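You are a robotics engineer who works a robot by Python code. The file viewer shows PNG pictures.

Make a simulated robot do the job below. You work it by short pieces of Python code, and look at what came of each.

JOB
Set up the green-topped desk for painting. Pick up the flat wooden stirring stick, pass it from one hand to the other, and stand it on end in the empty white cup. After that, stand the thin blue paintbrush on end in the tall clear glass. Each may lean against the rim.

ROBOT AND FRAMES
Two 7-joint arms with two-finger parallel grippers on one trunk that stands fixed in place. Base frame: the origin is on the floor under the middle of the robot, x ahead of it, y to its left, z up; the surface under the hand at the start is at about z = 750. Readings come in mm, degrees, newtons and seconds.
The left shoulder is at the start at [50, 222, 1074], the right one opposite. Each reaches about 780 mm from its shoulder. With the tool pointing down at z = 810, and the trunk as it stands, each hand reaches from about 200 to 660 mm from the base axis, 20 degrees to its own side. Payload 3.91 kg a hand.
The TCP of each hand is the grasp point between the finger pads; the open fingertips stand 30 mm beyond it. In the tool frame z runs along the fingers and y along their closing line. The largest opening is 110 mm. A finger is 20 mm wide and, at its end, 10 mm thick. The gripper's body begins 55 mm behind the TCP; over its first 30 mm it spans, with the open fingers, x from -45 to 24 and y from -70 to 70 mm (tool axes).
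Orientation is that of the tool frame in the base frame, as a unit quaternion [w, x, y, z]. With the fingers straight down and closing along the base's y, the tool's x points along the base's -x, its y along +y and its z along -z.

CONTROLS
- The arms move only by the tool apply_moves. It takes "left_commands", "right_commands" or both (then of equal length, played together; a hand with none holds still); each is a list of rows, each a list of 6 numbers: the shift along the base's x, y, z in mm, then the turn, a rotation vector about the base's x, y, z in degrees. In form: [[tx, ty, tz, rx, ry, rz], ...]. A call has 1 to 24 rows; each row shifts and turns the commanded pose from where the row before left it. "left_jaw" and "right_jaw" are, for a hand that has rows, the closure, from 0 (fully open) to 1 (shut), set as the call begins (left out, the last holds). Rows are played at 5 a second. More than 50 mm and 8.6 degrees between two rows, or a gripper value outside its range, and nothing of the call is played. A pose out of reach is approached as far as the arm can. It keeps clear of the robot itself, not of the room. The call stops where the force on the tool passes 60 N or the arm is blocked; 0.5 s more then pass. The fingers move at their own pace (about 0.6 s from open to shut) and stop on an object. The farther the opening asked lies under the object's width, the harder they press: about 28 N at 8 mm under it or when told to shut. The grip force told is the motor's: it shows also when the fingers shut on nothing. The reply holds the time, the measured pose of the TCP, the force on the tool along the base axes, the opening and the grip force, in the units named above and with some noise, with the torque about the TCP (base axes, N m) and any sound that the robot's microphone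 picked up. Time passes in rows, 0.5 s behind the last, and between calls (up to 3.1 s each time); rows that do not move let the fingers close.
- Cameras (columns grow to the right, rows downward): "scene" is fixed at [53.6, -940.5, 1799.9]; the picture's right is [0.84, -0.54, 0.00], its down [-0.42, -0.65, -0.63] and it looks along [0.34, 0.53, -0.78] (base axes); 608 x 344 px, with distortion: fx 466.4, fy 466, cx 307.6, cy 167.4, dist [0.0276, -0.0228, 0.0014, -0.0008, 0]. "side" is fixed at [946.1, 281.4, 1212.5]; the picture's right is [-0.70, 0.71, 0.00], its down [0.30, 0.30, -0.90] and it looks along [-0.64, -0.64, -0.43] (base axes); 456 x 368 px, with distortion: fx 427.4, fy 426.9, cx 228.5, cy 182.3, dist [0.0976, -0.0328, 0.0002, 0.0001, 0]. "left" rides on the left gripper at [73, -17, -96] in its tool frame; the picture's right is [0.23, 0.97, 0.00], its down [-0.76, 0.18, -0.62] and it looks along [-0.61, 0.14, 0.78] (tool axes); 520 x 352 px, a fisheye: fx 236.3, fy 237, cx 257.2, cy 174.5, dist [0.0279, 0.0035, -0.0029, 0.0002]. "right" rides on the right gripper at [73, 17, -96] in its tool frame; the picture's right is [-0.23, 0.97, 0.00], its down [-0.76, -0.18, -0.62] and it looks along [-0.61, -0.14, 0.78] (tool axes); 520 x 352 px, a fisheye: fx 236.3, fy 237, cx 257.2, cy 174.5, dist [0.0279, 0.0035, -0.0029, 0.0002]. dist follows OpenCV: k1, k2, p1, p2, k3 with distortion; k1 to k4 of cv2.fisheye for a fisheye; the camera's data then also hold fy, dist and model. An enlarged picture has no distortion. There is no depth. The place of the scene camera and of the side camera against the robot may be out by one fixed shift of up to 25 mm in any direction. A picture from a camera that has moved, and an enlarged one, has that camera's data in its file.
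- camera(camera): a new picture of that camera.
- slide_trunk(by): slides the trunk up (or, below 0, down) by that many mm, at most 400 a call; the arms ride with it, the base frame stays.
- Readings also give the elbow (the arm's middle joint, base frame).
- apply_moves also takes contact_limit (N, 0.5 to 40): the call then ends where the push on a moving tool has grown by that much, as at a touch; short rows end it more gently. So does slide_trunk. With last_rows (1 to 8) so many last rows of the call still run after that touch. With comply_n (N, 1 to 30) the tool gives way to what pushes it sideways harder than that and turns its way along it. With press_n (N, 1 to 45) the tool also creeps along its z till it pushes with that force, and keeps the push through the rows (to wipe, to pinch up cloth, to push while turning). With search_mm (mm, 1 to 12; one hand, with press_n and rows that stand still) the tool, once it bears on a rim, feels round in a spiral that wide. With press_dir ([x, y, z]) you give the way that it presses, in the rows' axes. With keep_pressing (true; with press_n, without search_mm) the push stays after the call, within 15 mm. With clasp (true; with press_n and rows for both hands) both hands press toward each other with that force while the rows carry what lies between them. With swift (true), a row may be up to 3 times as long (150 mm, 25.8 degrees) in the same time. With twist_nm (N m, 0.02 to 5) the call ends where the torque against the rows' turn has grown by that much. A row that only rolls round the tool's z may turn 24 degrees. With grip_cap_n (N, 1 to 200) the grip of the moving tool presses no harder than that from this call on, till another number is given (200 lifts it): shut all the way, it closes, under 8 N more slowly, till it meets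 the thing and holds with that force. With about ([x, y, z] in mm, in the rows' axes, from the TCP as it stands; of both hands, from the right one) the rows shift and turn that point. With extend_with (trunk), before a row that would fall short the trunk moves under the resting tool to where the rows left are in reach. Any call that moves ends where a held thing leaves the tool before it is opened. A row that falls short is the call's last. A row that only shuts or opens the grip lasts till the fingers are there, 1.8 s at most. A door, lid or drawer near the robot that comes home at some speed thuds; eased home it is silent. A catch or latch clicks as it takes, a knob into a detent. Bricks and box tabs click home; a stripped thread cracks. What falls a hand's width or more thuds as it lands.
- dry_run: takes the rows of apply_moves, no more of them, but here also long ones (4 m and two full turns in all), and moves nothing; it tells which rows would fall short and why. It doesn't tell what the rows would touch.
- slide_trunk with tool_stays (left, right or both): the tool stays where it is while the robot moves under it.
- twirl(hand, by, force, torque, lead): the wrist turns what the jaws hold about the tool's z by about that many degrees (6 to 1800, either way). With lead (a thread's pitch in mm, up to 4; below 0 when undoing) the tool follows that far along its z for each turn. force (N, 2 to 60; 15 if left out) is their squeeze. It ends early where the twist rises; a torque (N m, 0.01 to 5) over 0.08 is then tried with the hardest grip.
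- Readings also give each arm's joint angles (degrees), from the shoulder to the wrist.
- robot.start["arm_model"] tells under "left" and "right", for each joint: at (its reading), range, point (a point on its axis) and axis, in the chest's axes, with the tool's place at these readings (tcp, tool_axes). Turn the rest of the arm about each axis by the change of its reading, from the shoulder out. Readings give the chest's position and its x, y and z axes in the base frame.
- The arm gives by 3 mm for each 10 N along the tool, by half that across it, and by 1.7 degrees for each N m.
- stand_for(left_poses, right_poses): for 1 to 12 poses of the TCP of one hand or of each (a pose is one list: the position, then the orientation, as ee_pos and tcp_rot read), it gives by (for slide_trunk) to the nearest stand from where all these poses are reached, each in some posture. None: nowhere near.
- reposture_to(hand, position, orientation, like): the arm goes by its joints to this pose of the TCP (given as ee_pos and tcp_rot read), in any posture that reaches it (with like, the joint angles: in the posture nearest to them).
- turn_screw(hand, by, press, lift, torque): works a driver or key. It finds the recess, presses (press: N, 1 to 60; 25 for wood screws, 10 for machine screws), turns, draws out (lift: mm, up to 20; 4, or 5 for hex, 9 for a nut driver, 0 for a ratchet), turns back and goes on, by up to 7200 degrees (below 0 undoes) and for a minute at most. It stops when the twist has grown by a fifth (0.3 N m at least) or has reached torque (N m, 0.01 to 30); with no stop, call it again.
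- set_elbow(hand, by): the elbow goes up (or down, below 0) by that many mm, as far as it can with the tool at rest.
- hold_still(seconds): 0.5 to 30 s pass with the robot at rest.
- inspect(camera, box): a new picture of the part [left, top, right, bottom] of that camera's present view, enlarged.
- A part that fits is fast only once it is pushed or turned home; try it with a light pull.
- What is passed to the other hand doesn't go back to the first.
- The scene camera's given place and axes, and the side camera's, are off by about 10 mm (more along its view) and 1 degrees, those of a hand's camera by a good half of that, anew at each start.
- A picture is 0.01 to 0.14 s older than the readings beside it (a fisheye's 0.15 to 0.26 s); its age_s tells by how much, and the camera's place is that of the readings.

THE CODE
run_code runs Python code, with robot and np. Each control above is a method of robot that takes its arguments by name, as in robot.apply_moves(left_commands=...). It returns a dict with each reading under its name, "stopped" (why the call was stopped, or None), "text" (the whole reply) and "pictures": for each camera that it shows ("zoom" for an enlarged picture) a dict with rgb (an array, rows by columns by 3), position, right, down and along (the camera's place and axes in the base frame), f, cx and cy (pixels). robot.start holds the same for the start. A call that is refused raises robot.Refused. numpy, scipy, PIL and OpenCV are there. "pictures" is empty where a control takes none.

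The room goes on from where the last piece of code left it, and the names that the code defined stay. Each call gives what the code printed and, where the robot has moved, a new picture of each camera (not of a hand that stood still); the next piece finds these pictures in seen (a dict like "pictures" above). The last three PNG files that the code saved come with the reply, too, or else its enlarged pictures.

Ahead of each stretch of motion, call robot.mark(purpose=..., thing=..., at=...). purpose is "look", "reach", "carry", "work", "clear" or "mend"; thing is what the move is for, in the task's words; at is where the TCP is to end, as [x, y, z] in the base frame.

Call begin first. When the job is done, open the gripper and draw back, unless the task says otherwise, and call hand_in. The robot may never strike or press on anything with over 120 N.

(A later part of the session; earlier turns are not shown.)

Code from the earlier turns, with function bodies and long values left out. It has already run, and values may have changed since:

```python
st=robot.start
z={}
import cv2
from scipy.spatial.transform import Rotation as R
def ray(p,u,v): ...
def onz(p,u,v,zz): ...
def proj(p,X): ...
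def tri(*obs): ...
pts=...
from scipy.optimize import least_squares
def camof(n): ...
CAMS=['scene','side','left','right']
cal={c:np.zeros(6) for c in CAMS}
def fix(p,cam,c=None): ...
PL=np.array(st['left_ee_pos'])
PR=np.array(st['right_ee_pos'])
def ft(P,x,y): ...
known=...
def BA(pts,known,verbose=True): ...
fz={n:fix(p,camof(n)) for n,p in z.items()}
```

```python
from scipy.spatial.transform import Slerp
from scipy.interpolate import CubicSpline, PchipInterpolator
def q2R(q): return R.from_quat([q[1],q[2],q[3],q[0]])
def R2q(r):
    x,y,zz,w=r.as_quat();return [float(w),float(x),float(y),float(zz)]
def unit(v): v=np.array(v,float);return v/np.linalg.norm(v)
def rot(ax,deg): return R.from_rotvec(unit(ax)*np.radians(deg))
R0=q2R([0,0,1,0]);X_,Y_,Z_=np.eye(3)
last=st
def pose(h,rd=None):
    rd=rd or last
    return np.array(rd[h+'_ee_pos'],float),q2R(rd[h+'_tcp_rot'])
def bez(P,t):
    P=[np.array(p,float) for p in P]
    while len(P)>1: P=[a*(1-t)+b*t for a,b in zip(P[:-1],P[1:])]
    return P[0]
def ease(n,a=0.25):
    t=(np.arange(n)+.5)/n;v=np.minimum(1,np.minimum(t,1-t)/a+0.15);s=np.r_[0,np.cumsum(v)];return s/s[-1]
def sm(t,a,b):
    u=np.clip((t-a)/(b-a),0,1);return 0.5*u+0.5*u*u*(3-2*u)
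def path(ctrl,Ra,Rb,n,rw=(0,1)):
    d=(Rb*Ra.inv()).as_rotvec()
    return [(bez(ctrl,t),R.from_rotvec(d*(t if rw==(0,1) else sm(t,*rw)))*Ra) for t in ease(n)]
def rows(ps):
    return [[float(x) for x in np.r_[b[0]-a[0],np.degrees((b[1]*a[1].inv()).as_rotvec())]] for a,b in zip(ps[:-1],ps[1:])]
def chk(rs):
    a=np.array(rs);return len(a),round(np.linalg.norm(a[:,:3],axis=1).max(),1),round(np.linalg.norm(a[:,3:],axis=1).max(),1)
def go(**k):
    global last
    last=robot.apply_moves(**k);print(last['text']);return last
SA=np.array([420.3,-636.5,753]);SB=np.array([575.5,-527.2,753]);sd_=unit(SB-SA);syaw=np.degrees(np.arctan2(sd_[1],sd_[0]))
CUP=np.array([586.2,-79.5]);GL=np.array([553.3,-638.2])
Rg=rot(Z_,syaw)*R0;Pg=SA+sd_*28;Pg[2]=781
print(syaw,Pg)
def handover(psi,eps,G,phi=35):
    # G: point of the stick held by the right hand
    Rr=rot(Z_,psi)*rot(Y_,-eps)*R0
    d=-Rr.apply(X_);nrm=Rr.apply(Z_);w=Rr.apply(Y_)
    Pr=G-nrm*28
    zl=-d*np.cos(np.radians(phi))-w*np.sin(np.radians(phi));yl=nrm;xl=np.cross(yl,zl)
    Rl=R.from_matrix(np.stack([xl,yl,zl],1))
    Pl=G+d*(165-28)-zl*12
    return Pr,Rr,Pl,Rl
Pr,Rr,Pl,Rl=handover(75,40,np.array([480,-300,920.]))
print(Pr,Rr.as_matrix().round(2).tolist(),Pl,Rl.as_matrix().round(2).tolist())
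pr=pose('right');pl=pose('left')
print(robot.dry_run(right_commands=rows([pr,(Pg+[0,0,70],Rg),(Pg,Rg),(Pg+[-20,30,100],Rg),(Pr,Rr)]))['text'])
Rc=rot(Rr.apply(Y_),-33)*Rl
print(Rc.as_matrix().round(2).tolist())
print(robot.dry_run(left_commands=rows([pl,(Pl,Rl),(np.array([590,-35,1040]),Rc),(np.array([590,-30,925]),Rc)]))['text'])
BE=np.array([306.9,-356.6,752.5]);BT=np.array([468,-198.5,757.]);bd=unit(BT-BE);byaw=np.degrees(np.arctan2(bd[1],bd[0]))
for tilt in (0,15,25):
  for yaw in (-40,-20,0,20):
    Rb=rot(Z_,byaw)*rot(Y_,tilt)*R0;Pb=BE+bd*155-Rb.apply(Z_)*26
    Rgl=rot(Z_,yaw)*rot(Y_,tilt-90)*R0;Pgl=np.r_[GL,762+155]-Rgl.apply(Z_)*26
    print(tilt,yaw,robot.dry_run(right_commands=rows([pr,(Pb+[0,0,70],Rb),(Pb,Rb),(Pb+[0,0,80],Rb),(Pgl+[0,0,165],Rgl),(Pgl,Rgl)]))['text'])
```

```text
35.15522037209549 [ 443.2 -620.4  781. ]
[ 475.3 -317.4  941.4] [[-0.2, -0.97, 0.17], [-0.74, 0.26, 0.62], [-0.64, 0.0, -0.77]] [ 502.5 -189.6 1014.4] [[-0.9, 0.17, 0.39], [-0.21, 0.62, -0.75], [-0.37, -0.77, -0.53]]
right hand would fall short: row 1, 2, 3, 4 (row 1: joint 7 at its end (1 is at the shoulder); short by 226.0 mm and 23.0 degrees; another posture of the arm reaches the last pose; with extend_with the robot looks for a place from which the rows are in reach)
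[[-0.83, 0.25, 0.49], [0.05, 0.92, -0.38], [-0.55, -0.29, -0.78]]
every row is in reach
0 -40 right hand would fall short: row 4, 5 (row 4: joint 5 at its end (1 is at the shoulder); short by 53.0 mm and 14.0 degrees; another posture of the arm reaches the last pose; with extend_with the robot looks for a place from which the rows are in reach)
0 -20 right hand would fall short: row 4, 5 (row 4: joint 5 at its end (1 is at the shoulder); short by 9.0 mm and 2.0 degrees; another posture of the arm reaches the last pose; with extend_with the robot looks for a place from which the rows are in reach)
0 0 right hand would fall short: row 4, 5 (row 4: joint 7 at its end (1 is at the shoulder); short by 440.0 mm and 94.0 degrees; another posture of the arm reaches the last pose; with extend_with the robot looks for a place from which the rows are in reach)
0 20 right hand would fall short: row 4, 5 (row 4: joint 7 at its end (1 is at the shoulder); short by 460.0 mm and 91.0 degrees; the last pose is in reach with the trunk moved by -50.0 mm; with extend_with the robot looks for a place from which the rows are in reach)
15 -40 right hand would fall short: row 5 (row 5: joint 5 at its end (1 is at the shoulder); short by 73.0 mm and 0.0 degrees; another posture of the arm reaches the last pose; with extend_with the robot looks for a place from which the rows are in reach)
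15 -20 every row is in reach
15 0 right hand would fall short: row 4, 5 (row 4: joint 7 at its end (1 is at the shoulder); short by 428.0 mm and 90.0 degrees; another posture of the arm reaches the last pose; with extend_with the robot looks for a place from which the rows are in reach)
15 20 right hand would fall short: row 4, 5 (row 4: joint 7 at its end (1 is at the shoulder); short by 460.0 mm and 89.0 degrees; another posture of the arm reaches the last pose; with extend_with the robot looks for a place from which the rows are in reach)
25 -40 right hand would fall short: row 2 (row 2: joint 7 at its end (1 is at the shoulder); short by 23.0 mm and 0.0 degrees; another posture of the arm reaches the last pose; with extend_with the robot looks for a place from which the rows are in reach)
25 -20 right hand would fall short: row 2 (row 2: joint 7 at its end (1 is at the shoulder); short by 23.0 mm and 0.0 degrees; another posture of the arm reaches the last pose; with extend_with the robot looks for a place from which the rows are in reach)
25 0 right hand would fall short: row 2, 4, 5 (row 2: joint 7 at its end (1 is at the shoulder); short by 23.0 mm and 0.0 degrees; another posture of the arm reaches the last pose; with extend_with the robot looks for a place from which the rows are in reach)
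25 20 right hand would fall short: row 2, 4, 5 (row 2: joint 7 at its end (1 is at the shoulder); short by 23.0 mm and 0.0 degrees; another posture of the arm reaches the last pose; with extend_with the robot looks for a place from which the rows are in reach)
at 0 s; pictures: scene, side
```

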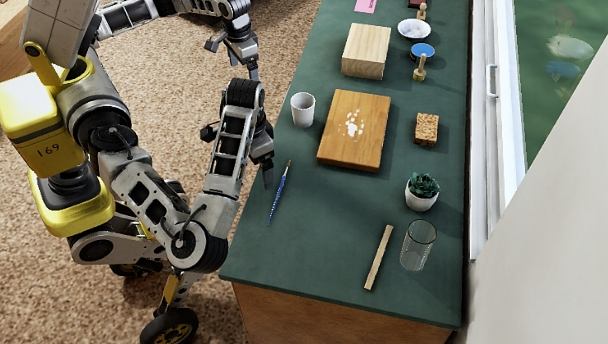

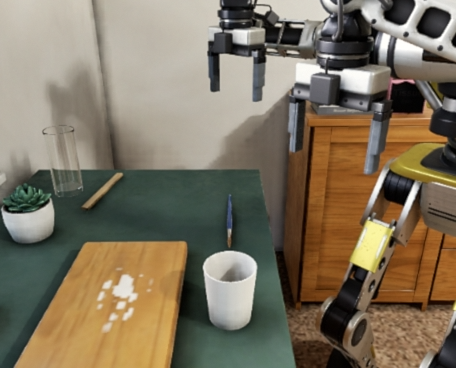

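```python
AM=st['arm_model']
def fk(h,q,chest=None):
    m=AM[h];Rm=np.eye(3);t=np.array(last['chest position'],float) if chest is None else np.array(chest,float);ax=[];pt=[]
    for a,p,q0,qi in zip(m['axis'],m['point'],m['at'],q):
        a=unit(a);p=np.array(p);ax.append(Rm@a);pt.append(Rm@p+t)
        Ri=cv2.Rodrigues(a*np.radians(qi-q0))[0];t=t+Rm@(p-Ri@p);Rm=Rm@Ri
    return Rm@np.array(m['tcp'])+t,Rm@np.array(m['tool_axes']).T,np.array(ax),np.array(pt)
def ik(h,q,P,Rt):
    q=np.array(q,float);rg=np.array(AM[h]['range']);Mt=Rt.as_matrix()
    for _ in range(25):
        p,M,ax,pt=fk(h,q);e=np.r_[(P-p)/300,R.from_matrix(Mt@M.T).as_rotvec()]
        if np.linalg.norm(e)<1e-3:break
        J=np.r_[np.cross(ax,p-pt).T/300,ax.T]
        q=np.clip(q+np.degrees(J.T@np.linalg.solve(J@J.T+1e-3*np.eye(6),e)),rg[:,0],rg[:,1])
    return q,np.linalg.norm(e)*300
def sim(h,ps,q=None,verbose=True):
    q=np.array(last[h+'_joint angles'] if q is None else q,float);tot=np.zeros(7);em=0
    for a,b in zip(ps[:-1],ps[1:]):
        for P,Rt in path([a[0],b[0]],a[1],b[1],12)[1:]:
            q2,e=ik(h,q,P,Rt);tot+=abs(q2-q);q=q2;em=max(em,e)
        if verbose: print('   ',b[0],q,round(e,1),'elbow',fk(h,q)[3][3],'wrist',fk(h,q)[3][5])
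    return q,tot,em
RF=rot(Z_,180)*R0;TS=24
Rg=rot(Z_,syaw)*rot(Y_,-TS)*RF
tip=SA+sd_*32;tip[2]=751+10*np.sin(np.radians(TS));Pg=tip-30*Rg.apply(Z_)
def handover(psi,eps,G,phi=35):
    Rs=rot(Z_,psi)*rot(Y_,-eps)
    Rr=Rs*rot(Y_,-TS)*RF
    d=Rs.apply(X_);nrm=-Rs.apply(Z_);w=Rs.apply(Y_)
    Pr=G-Rr.apply(Z_)*30
    zl=-d*np.cos(np.radians(phi))-w*np.sin(np.radians(phi));yl=nrm;xl=np.cross(yl,zl)
    Rl=R.from_matrix(np.stack([xl,yl,zl],1))
    Pl=G+d*(165-32)-zl*12
    return Pr,Rr,Pl,Rl,w
for psi,eps in ((60,30),(75,30),(90,30),(75,40)):
    Pr,Rr,Pl,Rl,w=handover(psi,eps,np.array([490,-300,930.]))
    print(psi,eps)
    ps=[pr,(Pg+[0,0,70],Rg),(Pg,Rg),(Pg+[-20,30,100],Rg),(Pr,Rr)]
    print(robot.dry_run(right_commands=rows(ps))['text'],sim('right',ps)[1])
    Rc=rot(w,-(75-eps))*Rl
    ps=[pl,(Pl,Rl),(np.array([590,-35,1040]),Rc),(np.array([590,-30,925]),Rc)]
    print(robot.dry_run(left_commands=rows(ps))['text'],sim('left',ps)[1])
Pr,Rr,Pl,Rl,w=handover(75,30,np.array([490,-300,930.]))
pre=[pr,(Pg+[0,0,70],Rg),(Pr,Rr)];qh=sim('right',pre,verbose=False)[0]
for tilt in (0,20):
  for yaw in (-20,0,20,44):
    Rb=rot(Z_,byaw)*rot(Y_,tilt)*RF;Pb=BE+bd*155-Rb.apply(Z_)*26
    Rgl=rot(Z_,yaw)*rot(Y_,tilt-82)*RF;Pgl=np.r_[GL,762+155]-Rgl.apply(Z_)*26
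    ps=[(Pb+[0,0,70],Rb),(Pb,Rb),(Pb+[0,0,80],Rb),(Pgl+[0,0,165],Rgl),(Pgl,Rgl)]
    print(tilt,yaw,robot.dry_run(right_commands=rows(pre+ps))['text']);print(sim('right',[pre[-1]]+ps,qh)[1])
```

```text
72.5  63.8 -79.5  68. ] 0.1 elbow [ 345.9  245.8 1105. ] wrist [ 480.9    5.3 1190.4]
    [590 -30 925] [ 83.6  11.6 -80.6  78.1  54.7 -70.3  73.5] 0.0 elbow [ 344.1  262.7 1044.9] wrist [ 480.9   10.3 1075.3]
every row is in reach [55.9 16.2 17.  47.  94.2 85.9 84. ]
75 40
    [ 436.5 -625.1  852.5] [ 61.3  75.3 -58.5  46.6 -75.3  78.4 -68.5] 0.0 elbow [ 135.7 -506.  1039.7] wrist [ 373.3 -669.5 1026.1]
    [ 436.5 -625.1  782.5] [ 53.6  70.5 -59.3  39.8 -70.6  71.  -74.9] 0.0 elbow [ 149.  -497.3 1014.4] wrist [ 373.3 -669.5  956.1]
    [ 416.5 -595.1  882.5] [ 57.5  85.1 -57.2  64.8 -72.2  76.2 -58.8] 0.0 elbow [  91.7 -517.5 1061. ] wrist [ 353.3 -639.5 1056.1]
    [ 483.  -326.   943.2] [ 55.3  70.7 -52.8  79.9 -39.4  72.8 -78.9] 0.1 elbow [ 150.1 -498.1 1020.1] wrist [ 438.7 -491.  1026.5]
every row is in reach [ 30.8  59.7  21.  125.6  47.   53.6 108.8]
    [ 511.7 -192.5 1021.8] [ 77.5  -0.1 -64.3  79.8  60.5 -55.   76.6] 0.1 elbow [ 342.5  203.3 1018.5] wrist [ 437.1  -49.1 1121.9]
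    [ 590  -35 1040] [ 91.7  10.5 -69.   72.   69.1 -76.3  49.5] 0.1 elbow [ 345.8  258.1 1090.2] wrist [ 495.1   32.1 1190.3]
    [590 -30 925] [ 80.   14.2 -74.8  77.5  60.8 -66.2  52.8] 0.0 elbow [ 339.9  276.1 1028.9] wrist [ 495.1   37.1 1075.3]
every row is in reach [39.8 19.8 17.2 18.2 45.  85.4 31.3]
0 -20 right hand would fall short: row 7 (row 7: joint 5 at its end (1 is at the shoulder); short by 103.0 mm and 0.0 degrees; another posture of the arm reaches the last pose; with extend_with the robot looks for a place from which the rows are in reach)
    [ 417.5 -248.1  851.6] [ 70.8  56.5 -72.5 109.8 -99.4  94.7   6.9] 0.3 elbow [ 222.4 -460.  1021.1] wrist [ 417.3 -247.9 1041.7]
    [ 417.5 -248.1  781.6] [  63.8   55.3  -76.7  106.6 -106.5   86.1    5.7] 0.0 elbow [ 218.7 -455.9  996.9] wrist [ 417.4 -247.9  971.6]
    [ 417.5 -248.1  861.6] [ 71.9  56.5 -71.9 110.  -98.4  96.    7. ] 0.0 elbow [ 223.4 -460.  1024.5] wrist [ 417.4 -247.9 1051.6]
    [ 529.1 -629.4 1085.6] [  71.2   90.1  -64.2   85.2 -135.8   21.2   45.4] 0.0 elbow [  69.2 -520.  1077.3] wrist [ 352.3 -564.9 1112.1]
    [ 529.1 -629.4  920.6] [   1.1   66.     3.3   80.1 -164.    12.5   50.3] 0.2 elbow [  72.4 -494.8  955.1] wrist [ 352.3 -564.9  947. ]
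[103.6  87.5 127.3  73.5 128.7 132.2 236.3]
0 0 every row is in reach
    [ 417.5 -248.1  851.6] [ 70.8  56.5 -72.5 109.8 -99.4  94.7   6.9] 0.3 elbow [ 222.4 -460.  1021.1] wrist [ 417.3 -247.9 1041.7]
    [ 417.5 -248.1  781.6] [  63.8   55.3  -76.7  106.6 -106.5   86.1    5.7] 0.0 elbow [ 218.7 -455.9  996.9] wrist [ 417.4 -247.9  971.6]
    [ 417.5 -248.1  861.6] [ 71.9  56.5 -71.9 110.  -98.4  96.    7. ] 0.0 elbow [ 223.4 -460.  1024.5] wrist [ 417.4 -247.9 1051.6]
    [ 527.6 -638.2 1085.6] [ 72.3  88.2 -63.7  68.  -40.9  25.8 -52.9] 0.0 elbow [  78.9 -519.3 1074.7] wrist [ 339.4 -638.1 1112.1]
    [ 527.6 -638.2  920.6] [  48.    82.8  -68.1   62.1   30.3   24.9 -120.7] 0.1 elbow [  96.3 -515.4 1043. ] wrist [ 339.4 -638.2  947.1]
[ 58.1  70.7  49.6  88.  192.5 125.6 206.6]
0 20 every row is in reach
    [ 417.5 -248.1  851.6] [ 70.8  56.5 -72.5 109.8 -99.4  94.7   6.9] 0.3 elbow [ 222.4 -460.  1021.1] wrist [ 417.3 -247.9 1041.7]
    [ 417.5 -248.1  781.6] [  63.8   55.3  -76.7  106.6 -106.5   86.1    5.7] 0.0 elbow [ 218.7 -455.9  996.9] wrist [ 417.4 -247.9  971.6]
    [ 417.5 -248.1  861.6] [ 71.9  56.5 -71.9 110.  -98.4  96.    7. ] 0.0 elbow [ 223.4 -460.  1024.5] wrist [ 417.4 -247.9 1051.6]
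    [ 529.1 -647.  1085.6] [ 79.7  71.1 -51.9  30.3 -40.1  66.9 -74.5] 0.2 elbow [ 161.9 -498.8 1066.7] wrist [ 352.2 -711.2 1112.1]
    [ 529.1 -647.   920.6] [ 62.4  59.  -47.2   7.8 -25.4  73.2 -99.3] 1.5 elbow [ 203.3 -470.1 1010. ] wrist [ 351.5 -709.9  947.4]
[ 69.1  85.6  56.1 140.7 142.2 113.2 185.2]
0 44 right hand would fall short: row 6, 7 (row 6: the arm is stretched; short by 89.0 mm and 15.0 degrees; no clear posture reaches the last pose from here; with extend_with the robot looks for a place from which the rows are in reach)
    [ 417.5 -248.1  851.6] [ 70.8  56.5 -72.5 109.8 -99.4  94.7   6.9] 0.3 elbow [ 222.4 -460.  1021.1] wrist [ 417.3 -247.9 1041.7]
    [ 417.5 -248.1  781.6] [  63.8   55.3  -76.7  106.6 -106.5   86.1    5.7] 0.0 elbow [ 218.7 -455.9  996.9] wrist [ 417.4 -247.9  971.6]
    [ 417.5 -248.1  861.6] [ 71.9  56.5 -71.9 110.  -98.4  96.    7. ] 0.0 elbow [ 223.4 -460.  1024.5] wrist [ 417.4 -247.9 1051.6]
    [ 534.8 -656.1 1085.6] [ -57.5  147.   147.     2.   164.  -115.    79. ] 665.2 elbow [ 256.6 -375.4 1226.1] wrist [ 462.6 -537.1 1347.6]
    [ 534.8 -656.1  920.6] [ -66.  -23. -147.    2. -164. -115.  172.] 1314.4 elbow [-203.   -96.1  980.2] wrist [-444.2   11.6  863.6]
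[1043.1  633.8 1084.4  217.8 1204.7 1513.4 1111.5]
20 -20 every row is in reach
    [ 423.9 -241.8  850. ] [ 76.2  42.8 -79.6  95.5 -97.3 111.7   7.8] 0.0 elbow [ 276.2 -410.  1022.8] wrist [ 470.2 -196.2 1028.6]
    [ 423.9 -241.8  780. ] [  69.8   41.3  -83.3   91.8 -103.2  103.6    6.1] 0.0 elbow [ 273.1 -404.   995.2] wrist [ 470.2 -196.2  958.6]
    [ 423.9 -241.8  860. ] [ 77.1  42.8 -79.1  95.8 -96.4 112.8   8. ] 0.0 elbow [ 276.8 -410.3 1026.7] wrist [ 470.2 -196.2 1038.5]
    [ 531.7 -630.3 1094.2] [  82.4   81.4  -59.    74.8 -110.8   51.5   13.8] 0.0 elbow [ 112.4 -514.1 1076.7] wrist [ 374.1 -572.9 1183.4]
    [ 531.7 -630.3  929.2] [  63.7   84.8  -71.7   77.9 -120.3   23.1   33.8] 0.1 elbow [  93.9 -517.1 1060. ] wrist [ 374.1 -572.9 1018.4]
[ 54.3  77.9  68.2  71.2  83.  144.6 109. ]
20 0 every row is in reach
    [ 423.9 -241.8  850. ] [ 76.2  42.8 -79.6  95.5 -97.3 111.7   7.8] 0.0 elbow [ 276.2 -410.  1022.8] wrist [ 470.2 -196.2 1028.6]
    [ 423.9 -241.8  780. ] [  69.8   41.3  -83.3   91.8 -103.2  103.6    6.1] 0.0 elbow [ 273.1 -404.   995.2] wrist [ 470.2 -196.2  958.6]
    [ 423.9 -241.8  860. ] [ 77.1  42.8 -79.1  95.8 -96.4 112.8   8. ] 0.0 elbow [ 276.8 -410.3 1026.7] wrist [ 470.2 -196.2 1038.5]
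    [ 530.3 -638.2 1094.2] [ 82.5  78.4 -54.2  58.2 -81.4  56.1 -27.1] 0.0 elbow [ 126.7 -510.7 1076.3] wrist [ 362.6 -638.1 1183.5]
    [ 530.3 -638.2  929.2] [ 56.   82.2 -61.   61.8 -51.1  29.8 -47. ] 0.1 elbow [ 103.4 -514.9 1050.4] wrist [ 362.6 -638.1 1018.5]
[ 62.2  80.8  67.1  86.1 109.  138.  135.9]
20 20 every row is in reach
    [ 423.9 -241.8  850. ] [ 76.2  42.8 -79.6  95.5 -97.3 111.7   7.8] 0.0 elbow [ 276.2 -410.  1022.8] wrist [ 470.2 -196.2 1028.6]
    [ 423.9 -241.8  780. ] [  69.8   41.3  -83.3   91.8 -103.2  103.6    6.1] 0.0 elbow [ 273.1 -404.   995.2] wrist [ 470.2 -196.2  958.6]
    [ 423.9 -241.8  860. ] [ 77.1  42.8 -79.1  95.8 -96.4 112.8   8. ] 0.0 elbow [ 276.8 -410.3 1026.7] wrist [ 470.2 -196.2 1038.5]
    [ 531.7 -646.1 1094.2] [104.3  57.8 -51.9   8.1 -80.8  82.  -69.9] 2.5 elbow [ 213.7 -465.8 1129.1] wrist [ 372.5 -700.9 1182.8]
    [ 531.7 -646.1  929.2] [  94.8   63.7 -139.3   22.1   18.5   64.4  -92. ] 0.1 elbow [ 194.7 -483.3 1071.6] wrist [ 374.  -703.3 1018.4]
[202.9 245.6 169.1 334.6 218.7 120.  247.5]
20 44 right hand would fall short: row 6, 7 (row 6: joint 4 at its end (1 is at the shoulder); short by 95.0 mm and 16.0 degrees; no clear posture reaches the last pose from here; with extend_with the robot looks for a place from which the rows are in reach)
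    [ 423.9 -241.8  850. ] [ 76.2  42.8 -79.6  95.5 -97.3 111.7   7.8] 0.0 elbow [ 276.2 -410.  1022.8] wrist [ 470.2 -196.2 1028.6]
    [ 423.9 -241.8  780. ] [  69.8   41.3  -83.3   91.8 -103.2  103.6    6.1] 0.0 elbow [ 273.1 -404.   995.2] wrist [ 470.2 -196.2  958.6]
    [ 423.9 -241.8  860. ] [ 77.1  42.8 -79.1  95.8 -96.4 112.8   8. ] 0.0 elbow [ 276.8 -410.3 1026.7] wrist [ 470.2 -196.2 1038.5]
    [ 536.8 -654.1 1094.2] [ -66.  -23. -147.    2. -164. -115.  172.] 1336.9 elbow [-203.   -96.1  980.2] wrist [-444.2   11.6  863.6]
    [ 536.8 -654.1  929.2] [ -66.  -23. -147.    2. -164. -115.  172.] 1337.5 elbow [-203.   -96.1  980.2] wrist [-444.2   11.6  863.6]
[219.  294.7 173.  388.5 532.4 299.8 604.9]
at 0 s; pictures: scene, side
```

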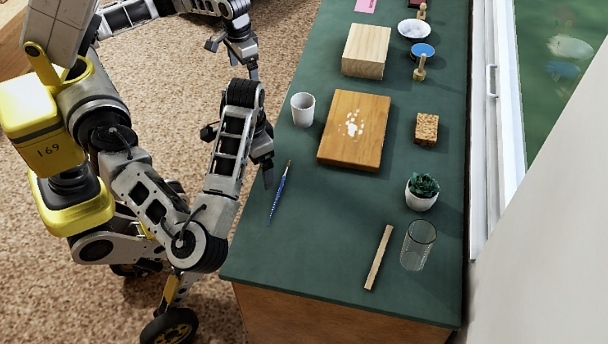

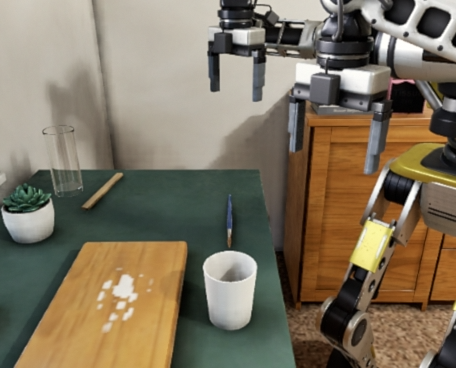

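```python
def box(x0,x1,y0,y1,z0,z1,s=6):
    return np.array(np.meshgrid(*[np.linspace(a,b,max(2,int(abs(b-a)/s)+1)) for a,b in((x0,x1),(y0,y1),(z0,z1))])).reshape(3,-1).T
def handcloud(h,op):
    sg=1 if h=='right' else -1
    return np.r_[box(-10,10,op/2,op/2+16,-55,30),box(-10,10,-op/2-16,-op/2,-55,30),box(-24,24,-62,62,-110,-55),box(-45,-24,-22,22,-105,-55),box(66,106,sg*-2,sg*40,-135,-84),box(-42,42,-42,42,-230,-110)]
def cyl(Q,c,r,top):
    dr=np.maximum(np.linalg.norm(Q[:,:2]-c,axis=1)-r,0);dz=np.maximum(Q[:,2]-top,0);return np.hypot(dr,dz).min()
def clear(h,ps,op,extra=None):
    C=handcloud(h,op) if extra is None else extra
    Q=np.concatenate([r.apply(C)+p for p,r in ps])
    return dict(glass=round(cyl(Q,GL,33,900),1),cup=round(cyl(Q,CUP,37,835),1),plant=round(cyl(Q,np.array([685,-515]),55,860),1),zmin=round(Q[:,2].min(),1))
Ppre=Pg-Rg.apply(Z_)*50
pr=pose('right')
ps=path([pr[0],[390,-560,990],Ppre-Rg.apply(Z_)*70,Ppre],pr[1],Rg,22)
rs=rows(ps);print(chk(rs),clear('right',ps+[(Pg,Rg)],45))
t=robot.dry_run(right_commands=rs)['text'];print(t)
if t.startswith('every') and chk(rs)[2]<8.6:
    robot.mark(purpose='reach',thing='flat wooden stirring stick',at=Pg.tolist())
    go(right_commands=rs,right_jaw=0.6)
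```

```text
(22, np.float64(31.8), np.float64(8.1)) {'glass': np.float64(12.8), 'cup': np.float64(352.9), 'plant': np.float64(155.2), 'zmin': np.float64(751.0)}
every row is in reach
time: 4.9
left_ee_pos: [431.2, -29.7, 992.7]
left_tcp_rot: [0.0, 0.0, 1.0, 0.0]
left_wrist_force: [0.0, 0.2, 0.8]
left_moment: [-0.02, -0.02, 0.02]
left_gripper_width: 110.2
left_grip_force: 0.1
left_joint angles: [91.5, 5.0, -71.0, 81.4, 88.6, -109.1, 76.5]
left_elbow: [346.6, 226.7, 1087.9]
right_ee_pos: [419.5, -636.2, 828.2]
right_tcp_rot: [-0.063, 0.932, 0.296, 0.197]
right_wrist_force: [-0.3, 0.1, 0.0]
right_moment: [0.03, 0.02, 0.0]
right_gripper_width: 44.4
right_grip_force: 0.0
right_joint angles: [50.8, 75.0, -48.4, 44.7, -76.2, 77.6, -72.2]
right_elbow: [132.0, -506.9, 1025.3]
right joints allow a turn about the tool's z of: [240.0, -100.0]
trunk travel left (down, up): [-316.0, 167.0]
chest position: [0.2, -0.2, 1074.6]
chest axes: [[1.0, 0.0, 0.0], [0.0, 1.0, 0.0], [0.0, 0.0, 1.0]]
at 5 s; pictures: scene, right, side
```

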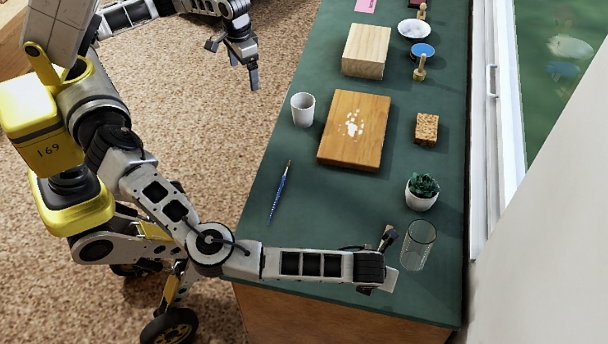

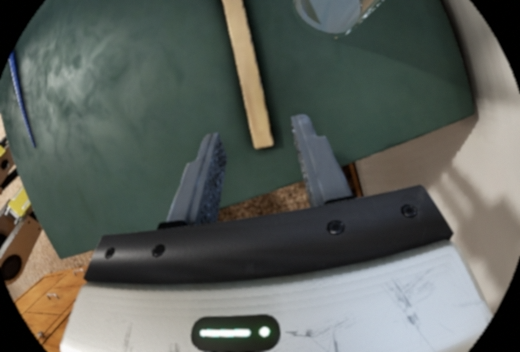

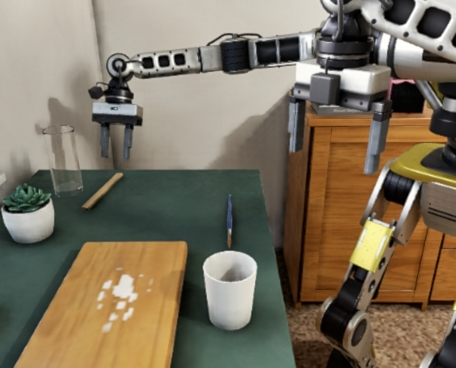

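```python
z['r_2']=robot.inspect(camera='right',box=[170,0,350,180])['pictures']['zoom']
z['si_2']=robot.inspect(camera='side',box=[30,70,170,215])['pictures']['zoom']
z['sc_2']=robot.inspect(camera='scene',box=[335,210,455,305])['pictures']['zoom']
P,Rm=pose('right')
w_=np.cross(Z_,sd_)
for n in ('r_2','si_2','sc_2'):
    p=fix(z[n],camof(n))
    print(n,'stick',proj(p,[SA+w_*8.5+[0,0,3],SA-w_*8.5+[0,0,3],SA+sd_*100+w_*8.5+[0,0,3],SA+sd_*100-w_*8.5+[0,0,3]]).tolist())
    print('  fingers',proj(p,P+Rm.apply([[10,-22.2,30],[-10,-22.2,30],[10,22.2,30],[-10,22.2,30]])).round(1).tolist())
    if n!='r_2': print('  cam',proj(p,fix(z['r_2'],'right')['position']))
C=handcloud('right',45);Q=Rg.apply(C)+Pg
d=np.hypot(np.maximum(np.linalg.norm(Q[:,:2]-GL,axis=1)-33,0),np.maximum(Q[:,2]-900,0));print(C[np.argmin(d)],d.min())
```

```text
r_2 stick [[255.71274825181115, 445.18415315129903], [302.1151131553953, 436.0639549832487], [191.2660198284522, 137.00006526712644], [243.50381808423563, 122.12637405109945]]
  fingers [[172.5, 408.8], [194.2, 468.4], [337.3, 373.7], [346.4, 438.7]]
si_2 stick [[283.64219651819695, 263.912546438696], [267.38194704160014, 262.85096647953026], [241.16799743114046, 307.54881810098146], [223.57206205864486, 306.2798484089766]]
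  fingers [[284.1, 226.5], [292.2, 227.4], [240.1, 223.9], [249.0, 224.8]]
  cam [[226.   78.6]]
sc_2 stick [[190.69031046322334, 281.48633815493076], [215.6307368993511, 290.99445017928633], [236.8345447120211, 155.07638199602644], [260.69247835865843, 163.66151008366626]]
  fingers [[186.6, 212.2], [176.4, 242.4], [253.5, 237.0], [243.4, 267.5]]
  cam [[273.6 110.3]]
[106.  40. -84.] 12.836052169280507
at 5 s; pictures: 058_zoom.png, 059_zoom.png, 060_zoom.png
```

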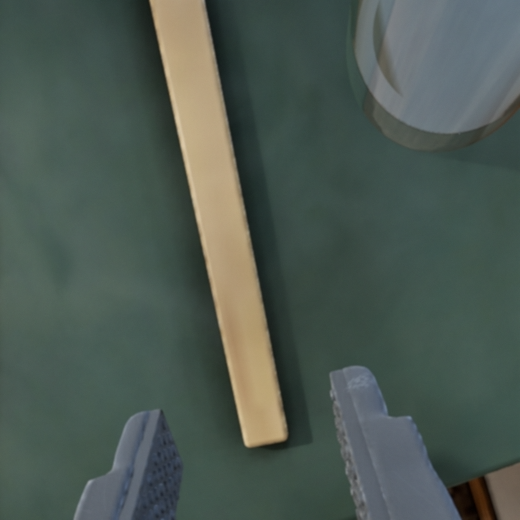

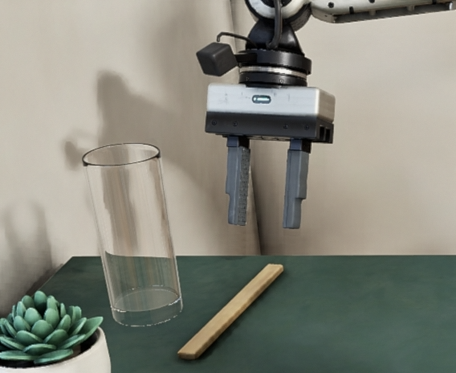

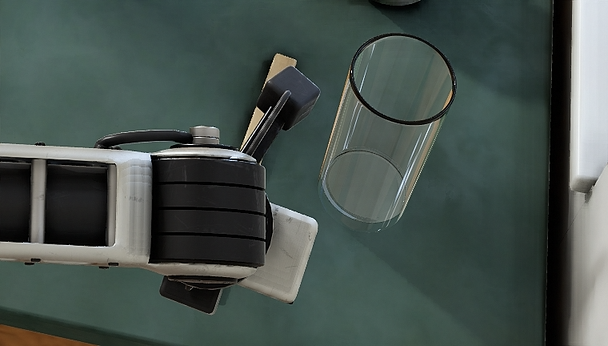

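```python
print(Rm.inv().apply(z['r_2']['position']-P), Rm.inv().apply(seen['right']['position']-P), R0.inv().apply(z['r_b']['position']-PR),R0.inv().apply(z['l_b']['position']-PL),Ppre,P, fk('right',last['right_joint angles'])[0])
def tl(P,Rm,x,y,zz=30): return P+Rm.apply([x,y,zz])
known+= [('r_2',161,409,tl(P,Rm,10,-22.2)),('r_2',184,466,tl(P,Rm,-10,-22.2)),('r_2',330,373,tl(P,Rm,10,22.2)),
         ('si_2',283,228,tl(P,Rm,10,-22.2)),('si_2',238,226,tl(P,Rm,10,22.2)),('si_2',246,226,tl(P,Rm,-10,22.2))]
pts['stick_near']+=[('r_2',266.5,442),('si_2',276,265)]
pts['stick_far']+=[('si_2',188,353),('sc_2',286.5,56)]
pts['glass_rim']+=[('si_2',121.5,154.5),('sc_2',403,79)]
W=BA(pts,known)
p=fix(z['r_2'],'right')
for zz in (753,755): print([onz(p,u,v,zz) for u,v in ((244,444),(289,436),(150,0),(205,0))])
```

```text
[ 72.6  16.7 -94.4] [ 72.6  16.7 -94.4] [ 71.9  19.5 -94.9] [ 73.  -18.4 -95.2] [ 419.9 -636.8  828.2] [ 419.5 -636.2  828.2] [ 420.6 -636.4  828.6]
cost 25.79030650834082 165 1.8309684702503806
scene [9.58, 20.3, -2.78, -0.08, -0.34, -0.17]
side [-2.32, 12.46, 28.67, 0.51, -0.24, 0.2]
left [-3.02, 1.44, 1.34, 0.3, -0.33, 0.18]
right [-1.22, 2.57, -2.55, -0.21, -0.11, 0.1]
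stick_near [ 419.3 -633.9  756. ] [0.7 0.8 1. ]
stick_far [ 572.9 -526.   756.8] [0.8 1.  1. ]
brush_end [ 306.5 -355.9  752.8] [0.9 0.8 1.1]
brush_ferr [ 424.1 -240.1  758.4] [0.9 0.8 1. ]
brush_tip [ 466.9 -198.2  757.5] [0.9 0.8 1.1]
cup_rim [584.9 -79.6 835.1] [1.1 0.9 1.1]
glass_rim [ 551.3 -636.7  899.8] [0.9 1.2 1. ]
glass_bot [ 551.5 -637.2  750.8] [2.1 2.5 2.6]
brush_f2 [ 446.3 -218.5  758.7] [0.9 0.9 1.1]
board [ 530.8 -244.5  776.7] [1.7 1.5 2. ]
board2 [ 653.3 -367.6  777.4] [2.2 2.6 2.5]
spot [ 656.9 -255.   779.8] [1.2 1.3 1.3]
spot2 [ 642.3 -215.7  780. ] [1.2 1.2 1.3]
[array([ 414. , -626.4,  753. ]), array([ 423.4, -640.2,  753. ]), array([ 527.5, -547. ,  753. ]), array([ 533.4, -562.9,  753. ])]
[array([ 414.4, -626.5,  755. ]), array([ 423.6, -640.2,  755. ]), array([ 526.7, -547.9,  755. ]), array([ 532.5, -563.6,  755. ])]
at 5 s; pictures: none, as the robot has not moved
```

```python
SA=np.array([419.0,-634.0,753]);SB=np.array([573.8,-525.5,753]);sd_=unit(SB-SA)
GL=np.array([551.3,-636.7]);CUP=np.array([584.9,-79.6])
tip=SA+sd_*30;tip[2]=751+10*np.sin(np.radians(TS));Pg=tip-30*Rg.apply(Z_)
def go(**k):
    global last
    last=robot.apply_moves(**k)
    hs=[h for h in('left','right') if h+'_commands' in k]
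    print('\n'.join(l for l in last['text'].split('\n') if not(l.startswith(('chest axes','trunk')) or any(l.startswith(h) for h in('left','right') if h not in hs))));return last
rs=rows(path([Ppre,Pg],Rg,Rg,6))
r=go(right_commands=rs,contact_limit=4)
print(Pg)
if r['stopped'] is None:
    go(right_commands=[[0]*6],right_jaw=1.0)
    robot.inspect(camera='right',box=[190,70,330,210])
    robot.inspect(camera='side',box=[60,130,150,215])
```

```text
time: 7.4
right_ee_pos: [434.6, -624.0, 782.7]
right_tcp_rot: [-0.063, 0.932, 0.297, 0.198]
right_wrist_force: [-0.3, 0.8, -0.1]
right_moment: [-0.02, -0.01, -0.02]
right_gripper_width: 44.4
right_grip_force: 0.0
right_joint angles: [47.9, 70.4, -49.1, 41.6, -75.9, 72.7, -73.6]
right_elbow: [141.8, -494.5, 1007.4]
right joints allow a turn about the tool's z of: [240.0, -90.0]
chest position: [0.2, -0.2, 1074.7]
[ 433.6 -623.8  782.5]
time: 8.0
right_ee_pos: [434.5, -624.2, 782.5]
right_tcp_rot: [-0.063, 0.932, 0.297, 0.198]
right_wrist_force: [-0.8, 0.5, -0.6]
right_mean force: [0.13, 0.24, 0.25]
right_moment: [-0.02, 0.01, 0.01]
right_gripper_width: 14.6
right_grip_force: 28.7
right_joint angles: [47.8, 70.4, -49.1, 41.6, -75.9, 72.6, -73.7]
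right_elbow: [141.8, -494.5, 1007.4]
right joints allow a turn about the tool's z of: [240.0, -90.0]
chest position: [0.2, -0.2, 1074.6]
at 8 s; pictures: scene, right, side, 063_zoom.png, 064_zoom.png
```

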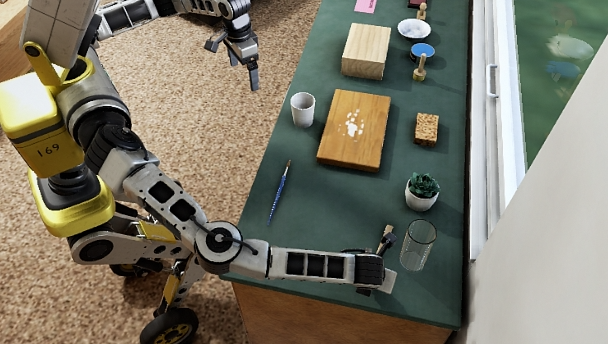

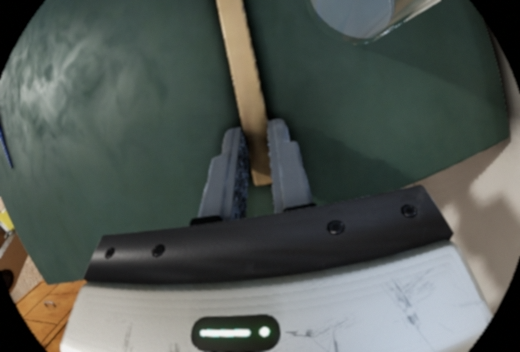

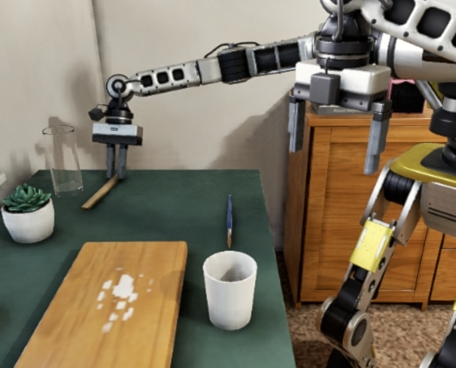

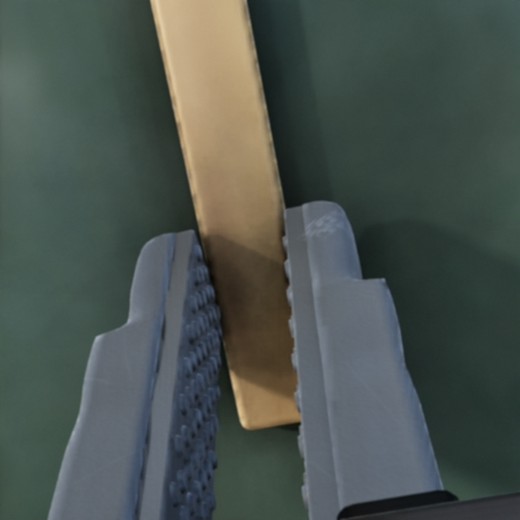

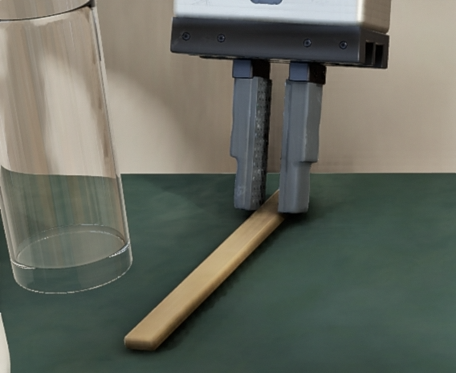

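```python
P,Rm=pose('right')
A_r=Rm.inv().apply(SA-P);B_r=Rm.inv().apply(SB-P);A_r[1]=B_r[1]=0;print(A_r,B_r)
Pr,Rr,Pl,Rl,w=handover(75,40,np.array([490,-300,920.]))
N=16
psr=path([Pg,Pg+[-20,15,110],Pr+[-35,-140,0],Pr],Rg,Rr,N,rw=(0.05,1))
pl=pose('left');Plpre=Pl-Rl.apply(Z_)*68
psl=path([pl[0],Plpre-Rl.apply(Z_)*25,Plpre],pl[1],Rl,N)
stk=np.linspace(A_r,B_r,30)
print(clear('right',psr,15),clear('right',psr,15,stk),clear('left',psl,45))
from scipy.spatial import cKDTree
def gap(psl,psr,Cl,Cr):
    return [round(float(cKDTree(a[1].apply(Cl)+a[0]).query(b[1].apply(Cr)+b[0])[0].min())) for a,b in zip(psl,psr)]
print(gap(psl,psr,handcloud('left',42)[::3],np.r_[handcloud('right',15)[::7],stk]))
rl,rr=rows(psl),rows(psr);print(chk(rl),chk(rr))
t=robot.dry_run(left_commands=rl,right_commands=rr)['text'];print(t)
if t.startswith('every'):
    robot.mark(purpose='carry',thing='flat wooden stirring stick',at=Pr.tolist())
    go(left_commands=rl,right_commands=rr,left_jaw=0.62)
    z['l_3']=robot.inspect(camera='left',box=[150,0,350,200])['pictures']['zoom']
    z['si_3']=robot.inspect(camera='side',box=[110,10,290,170])['pictures']['zoom']
    z['sc_3']=robot.inspect(camera='scene',box=[260,50,380,160])['pictures']['zoom']
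```

```text
[-28.7   0.   19.5] [144.    0.   96.4]
{'glass': np.float64(13.6), 'cup': np.float64(217.7), 'plant': np.float64(150.7), 'zmin': np.float64(751.0)} {'glass': np.float64(45.4), 'cup': np.float64(194.3), 'plant': np.float64(57.3), 'zmin': np.float64(753.0)} {'glass': np.float64(447.9), 'cup': np.float64(166.7), 'plant': np.float64(382.5), 'zmin': np.float64(962.7)}
[515, 511, 502, 479, 442, 402, 360, 317, 275, 232, 192, 153, 117, 86, 64, 52, 46]
(16, np.float64(16.0), np.float64(4.4)) (16, np.float64(32.4), np.float64(5.6))
every row is in reach
time: 11.5
left_ee_pos: [484.2, -140.8, 1047.1]
left_tcp_rot: [0.216, -0.014, 0.873, -0.436]
left_wrist_force: [0.0, 0.1, -0.6]
left_moment: [-0.03, -0.01, -0.02]
left_gripper_width: 41.9
left_grip_force: 0.0
left_joint angles: [82.1, 11.3, -66.7, 93.9, 65.7, -56.2, 83.7]
left_elbow: [345.4, 261.2, 1042.0]
right_ee_pos: [482.6, -325.8, 933.6]
right_tcp_rot: [-0.324, 0.672, 0.518, 0.418]
right_wrist_force: [-0.1, -0.1, 1.7]
right_moment: [-0.01, 0.04, -0.01]
right_gripper_width: 14.6
right_grip_force: 28.3
right_joint angles: [49.3, 68.6, -44.9, 79.1, -43.1, 74.5, -77.9]
right_elbow: [153.4, -495.2, 1007.0]
left joints allow a turn about the tool's z of: [260.0, -110.0]
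right joints allow a turn about the tool's z of: [260.0, -100.0]
chest position: [0.3, -0.1, 1074.1]
at 12 s; pictures: scene, right, left, side, 068_zoom.png, 069_zoom.png, 070_zoom.png
```

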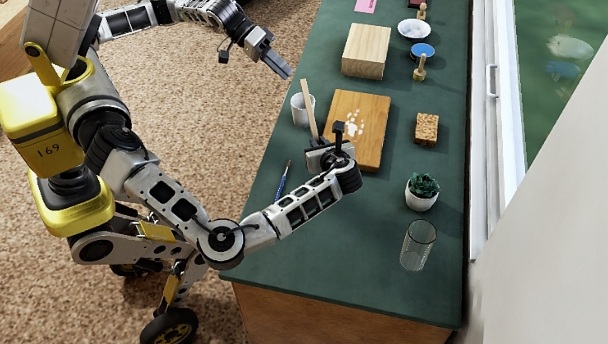

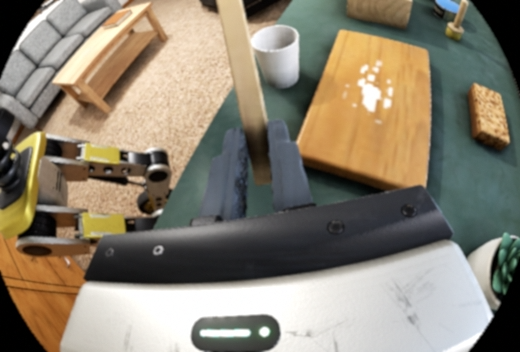

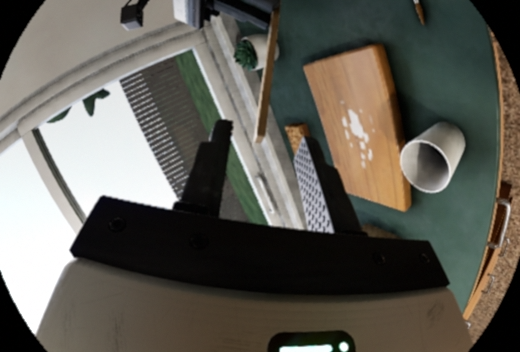

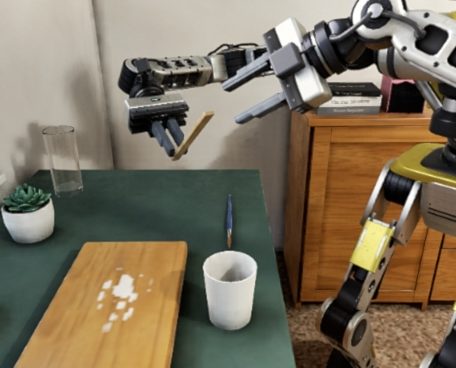

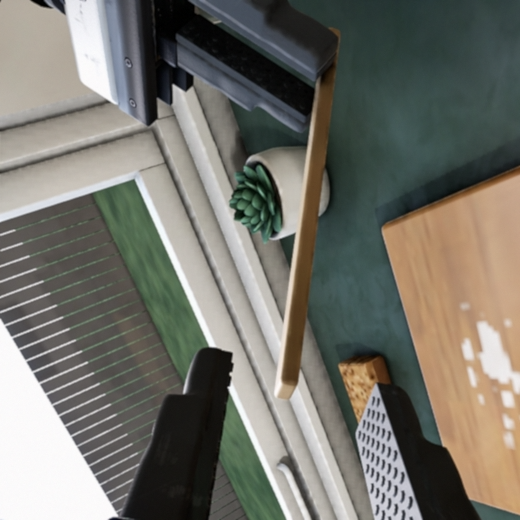

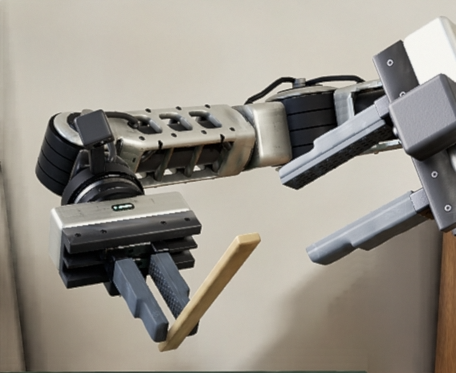

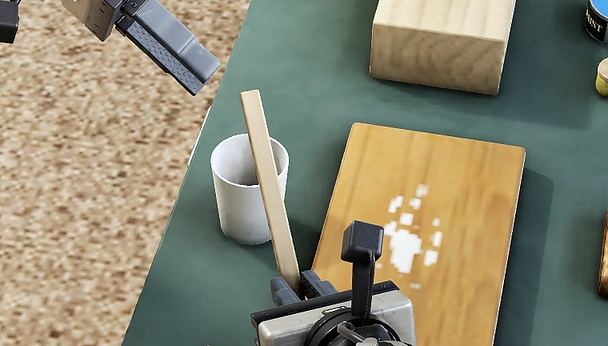

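```python
P,Rm=pose('right');PLn,RLn=pose('left')
F=lambda n:fix(z[n],camof(n))
Bm,e=tri((F('l_3'),286,391),(F('si_3'),248,237),(F('sc_3'),249.5,92));print('B',Bm,e,'pred',P+Rm.apply(B_r))
Am,e=tri((F('l_3'),334,30),(F('si_3'),167,349));print('A',Am,e,'pred',P+Rm.apply(A_r))
for n in('l_3','si_3','sc_3'): print(n,proj(F(n),PLn+RLn.apply([[10,-21,30],[-10,-21,30],[10,21,30],[-10,21,30]])).round(1).tolist())
print('in left tool at grasp',Rl.inv().apply(Bm-Pl),Rl.inv().apply(P+Rm.apply(B_r)-Pl),Rl.inv().apply(P+Rm.apply(A_r)-Pl),Plpre,PLn)
z['l_cup2']=robot.inspect(camera='left',box=[385,105,480,205])['pictures']['zoom']
z['r_cup2']=robot.inspect(camera='right',box=[235,15,315,95])['pictures']['zoom']
for n in('l_cup2','r_cup2'): print(n,proj(F(n),np.r_[CUP,835]))
```

```text
B [ 523.3 -182.6 1021. ] [0.5 0.5 0.5] pred [ 520.7 -180.8 1020.4]
A [ 481.7 -326.   896.9] [1.1 1.1] pred [ 483.8 -321.1  899.2]
l_3 [[233.2, 347.6], [222.7, 406.8], [374.5, 377.5], [353.1, 432.0]]
si_3 [[297.9, 191.2], [282.0, 185.4], [320.1, 251.4], [304.7, 247.1]]
sc_3 [[202.6, 83.9], [219.5, 65.4], [195.0, 94.3], [211.3, 76.5]]
in left tool at grasp [-16.1   1.   -7.8] [-13.9   2.2  -9.8] [ 94.1   1.8 145.3] [ 485.  -141.2 1047.6] [ 484.2 -140.8 1047.1]
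l_cup2 [[173.1 320.5]]
r_cup2 [[258.9 175.6]]
at 12 s; pictures: 072_zoom.png, 073_zoom.png
```

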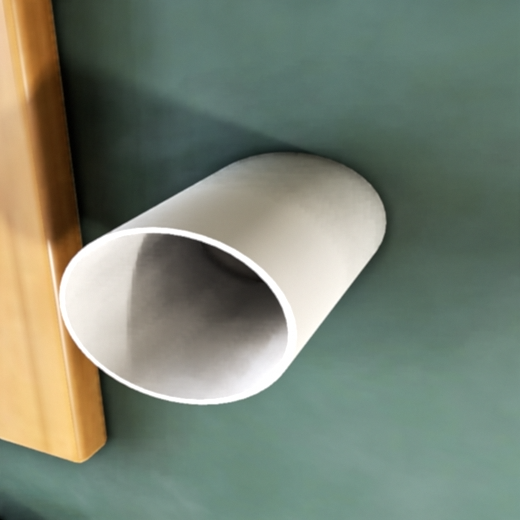

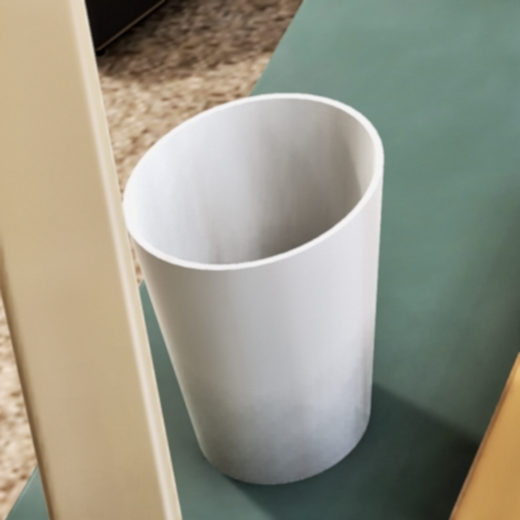

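```python
Pl2=Pl+Rl.apply([0.5,1.3,5])
robot.mark(purpose='reach',thing='flat wooden stirring stick',at=Pl2.tolist())
r=go(left_commands=rows(path([Plpre,Pl2],Rl,Rl,6)))
if r['stopped'] is None and np.linalg.norm(r['left_wrist_force'])<3:
    r=go(left_commands=[[0]*6],left_jaw=1.0)
print(r['right_gripper_width'],r['right_wrist_force'])
robot.inspect(camera='left',box=[150,0,350,200]);robot.inspect(camera='side',box=[110,40,270,170]);
```

```text
time: 13.1
left_ee_pos: [512.8, -196.2, 1006.1]
left_tcp_rot: [0.216, -0.015, 0.874, -0.436]
left_wrist_force: [-0.6, -0.3, -0.3]
left_moment: [0.01, -0.01, 0.0]
left_gripper_width: 41.9
left_grip_force: 0.0
left_joint angles: [79.5, 0.9, -69.8, 79.0, 62.8, -50.2, 78.6]
left_elbow: [343.0, 207.0, 1025.0]
left joints allow a turn about the tool's z of: [260.0, -110.0]
chest position: [0.2, -0.2, 1074.1]
time: 13.9
left_ee_pos: [512.7, -196.1, 1006.5]
left_tcp_rot: [0.217, -0.014, 0.874, -0.435]
left_wrist_force: [-0.6, 0.1, -0.5]
left_mean force: [0.03, -0.04, 0.1]
left_moment: [0.0, -0.02, 0.02]
left_gripper_width: 6.2
left_grip_force: 28.0
left_joint angles: [79.6, 0.9, -69.8, 79.0, 62.8, -50.2, 78.7]
left_elbow: [343.0, 207.0, 1025.0]
left joints allow a turn about the tool's z of: [260.0, -110.0]
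chest position: [0.2, -0.2, 1074.1]
14.6 [-0.5, -0.5, -0.1]
at 14 s; pictures: scene, left, side, 076_zoom.png, 077_zoom.png
```

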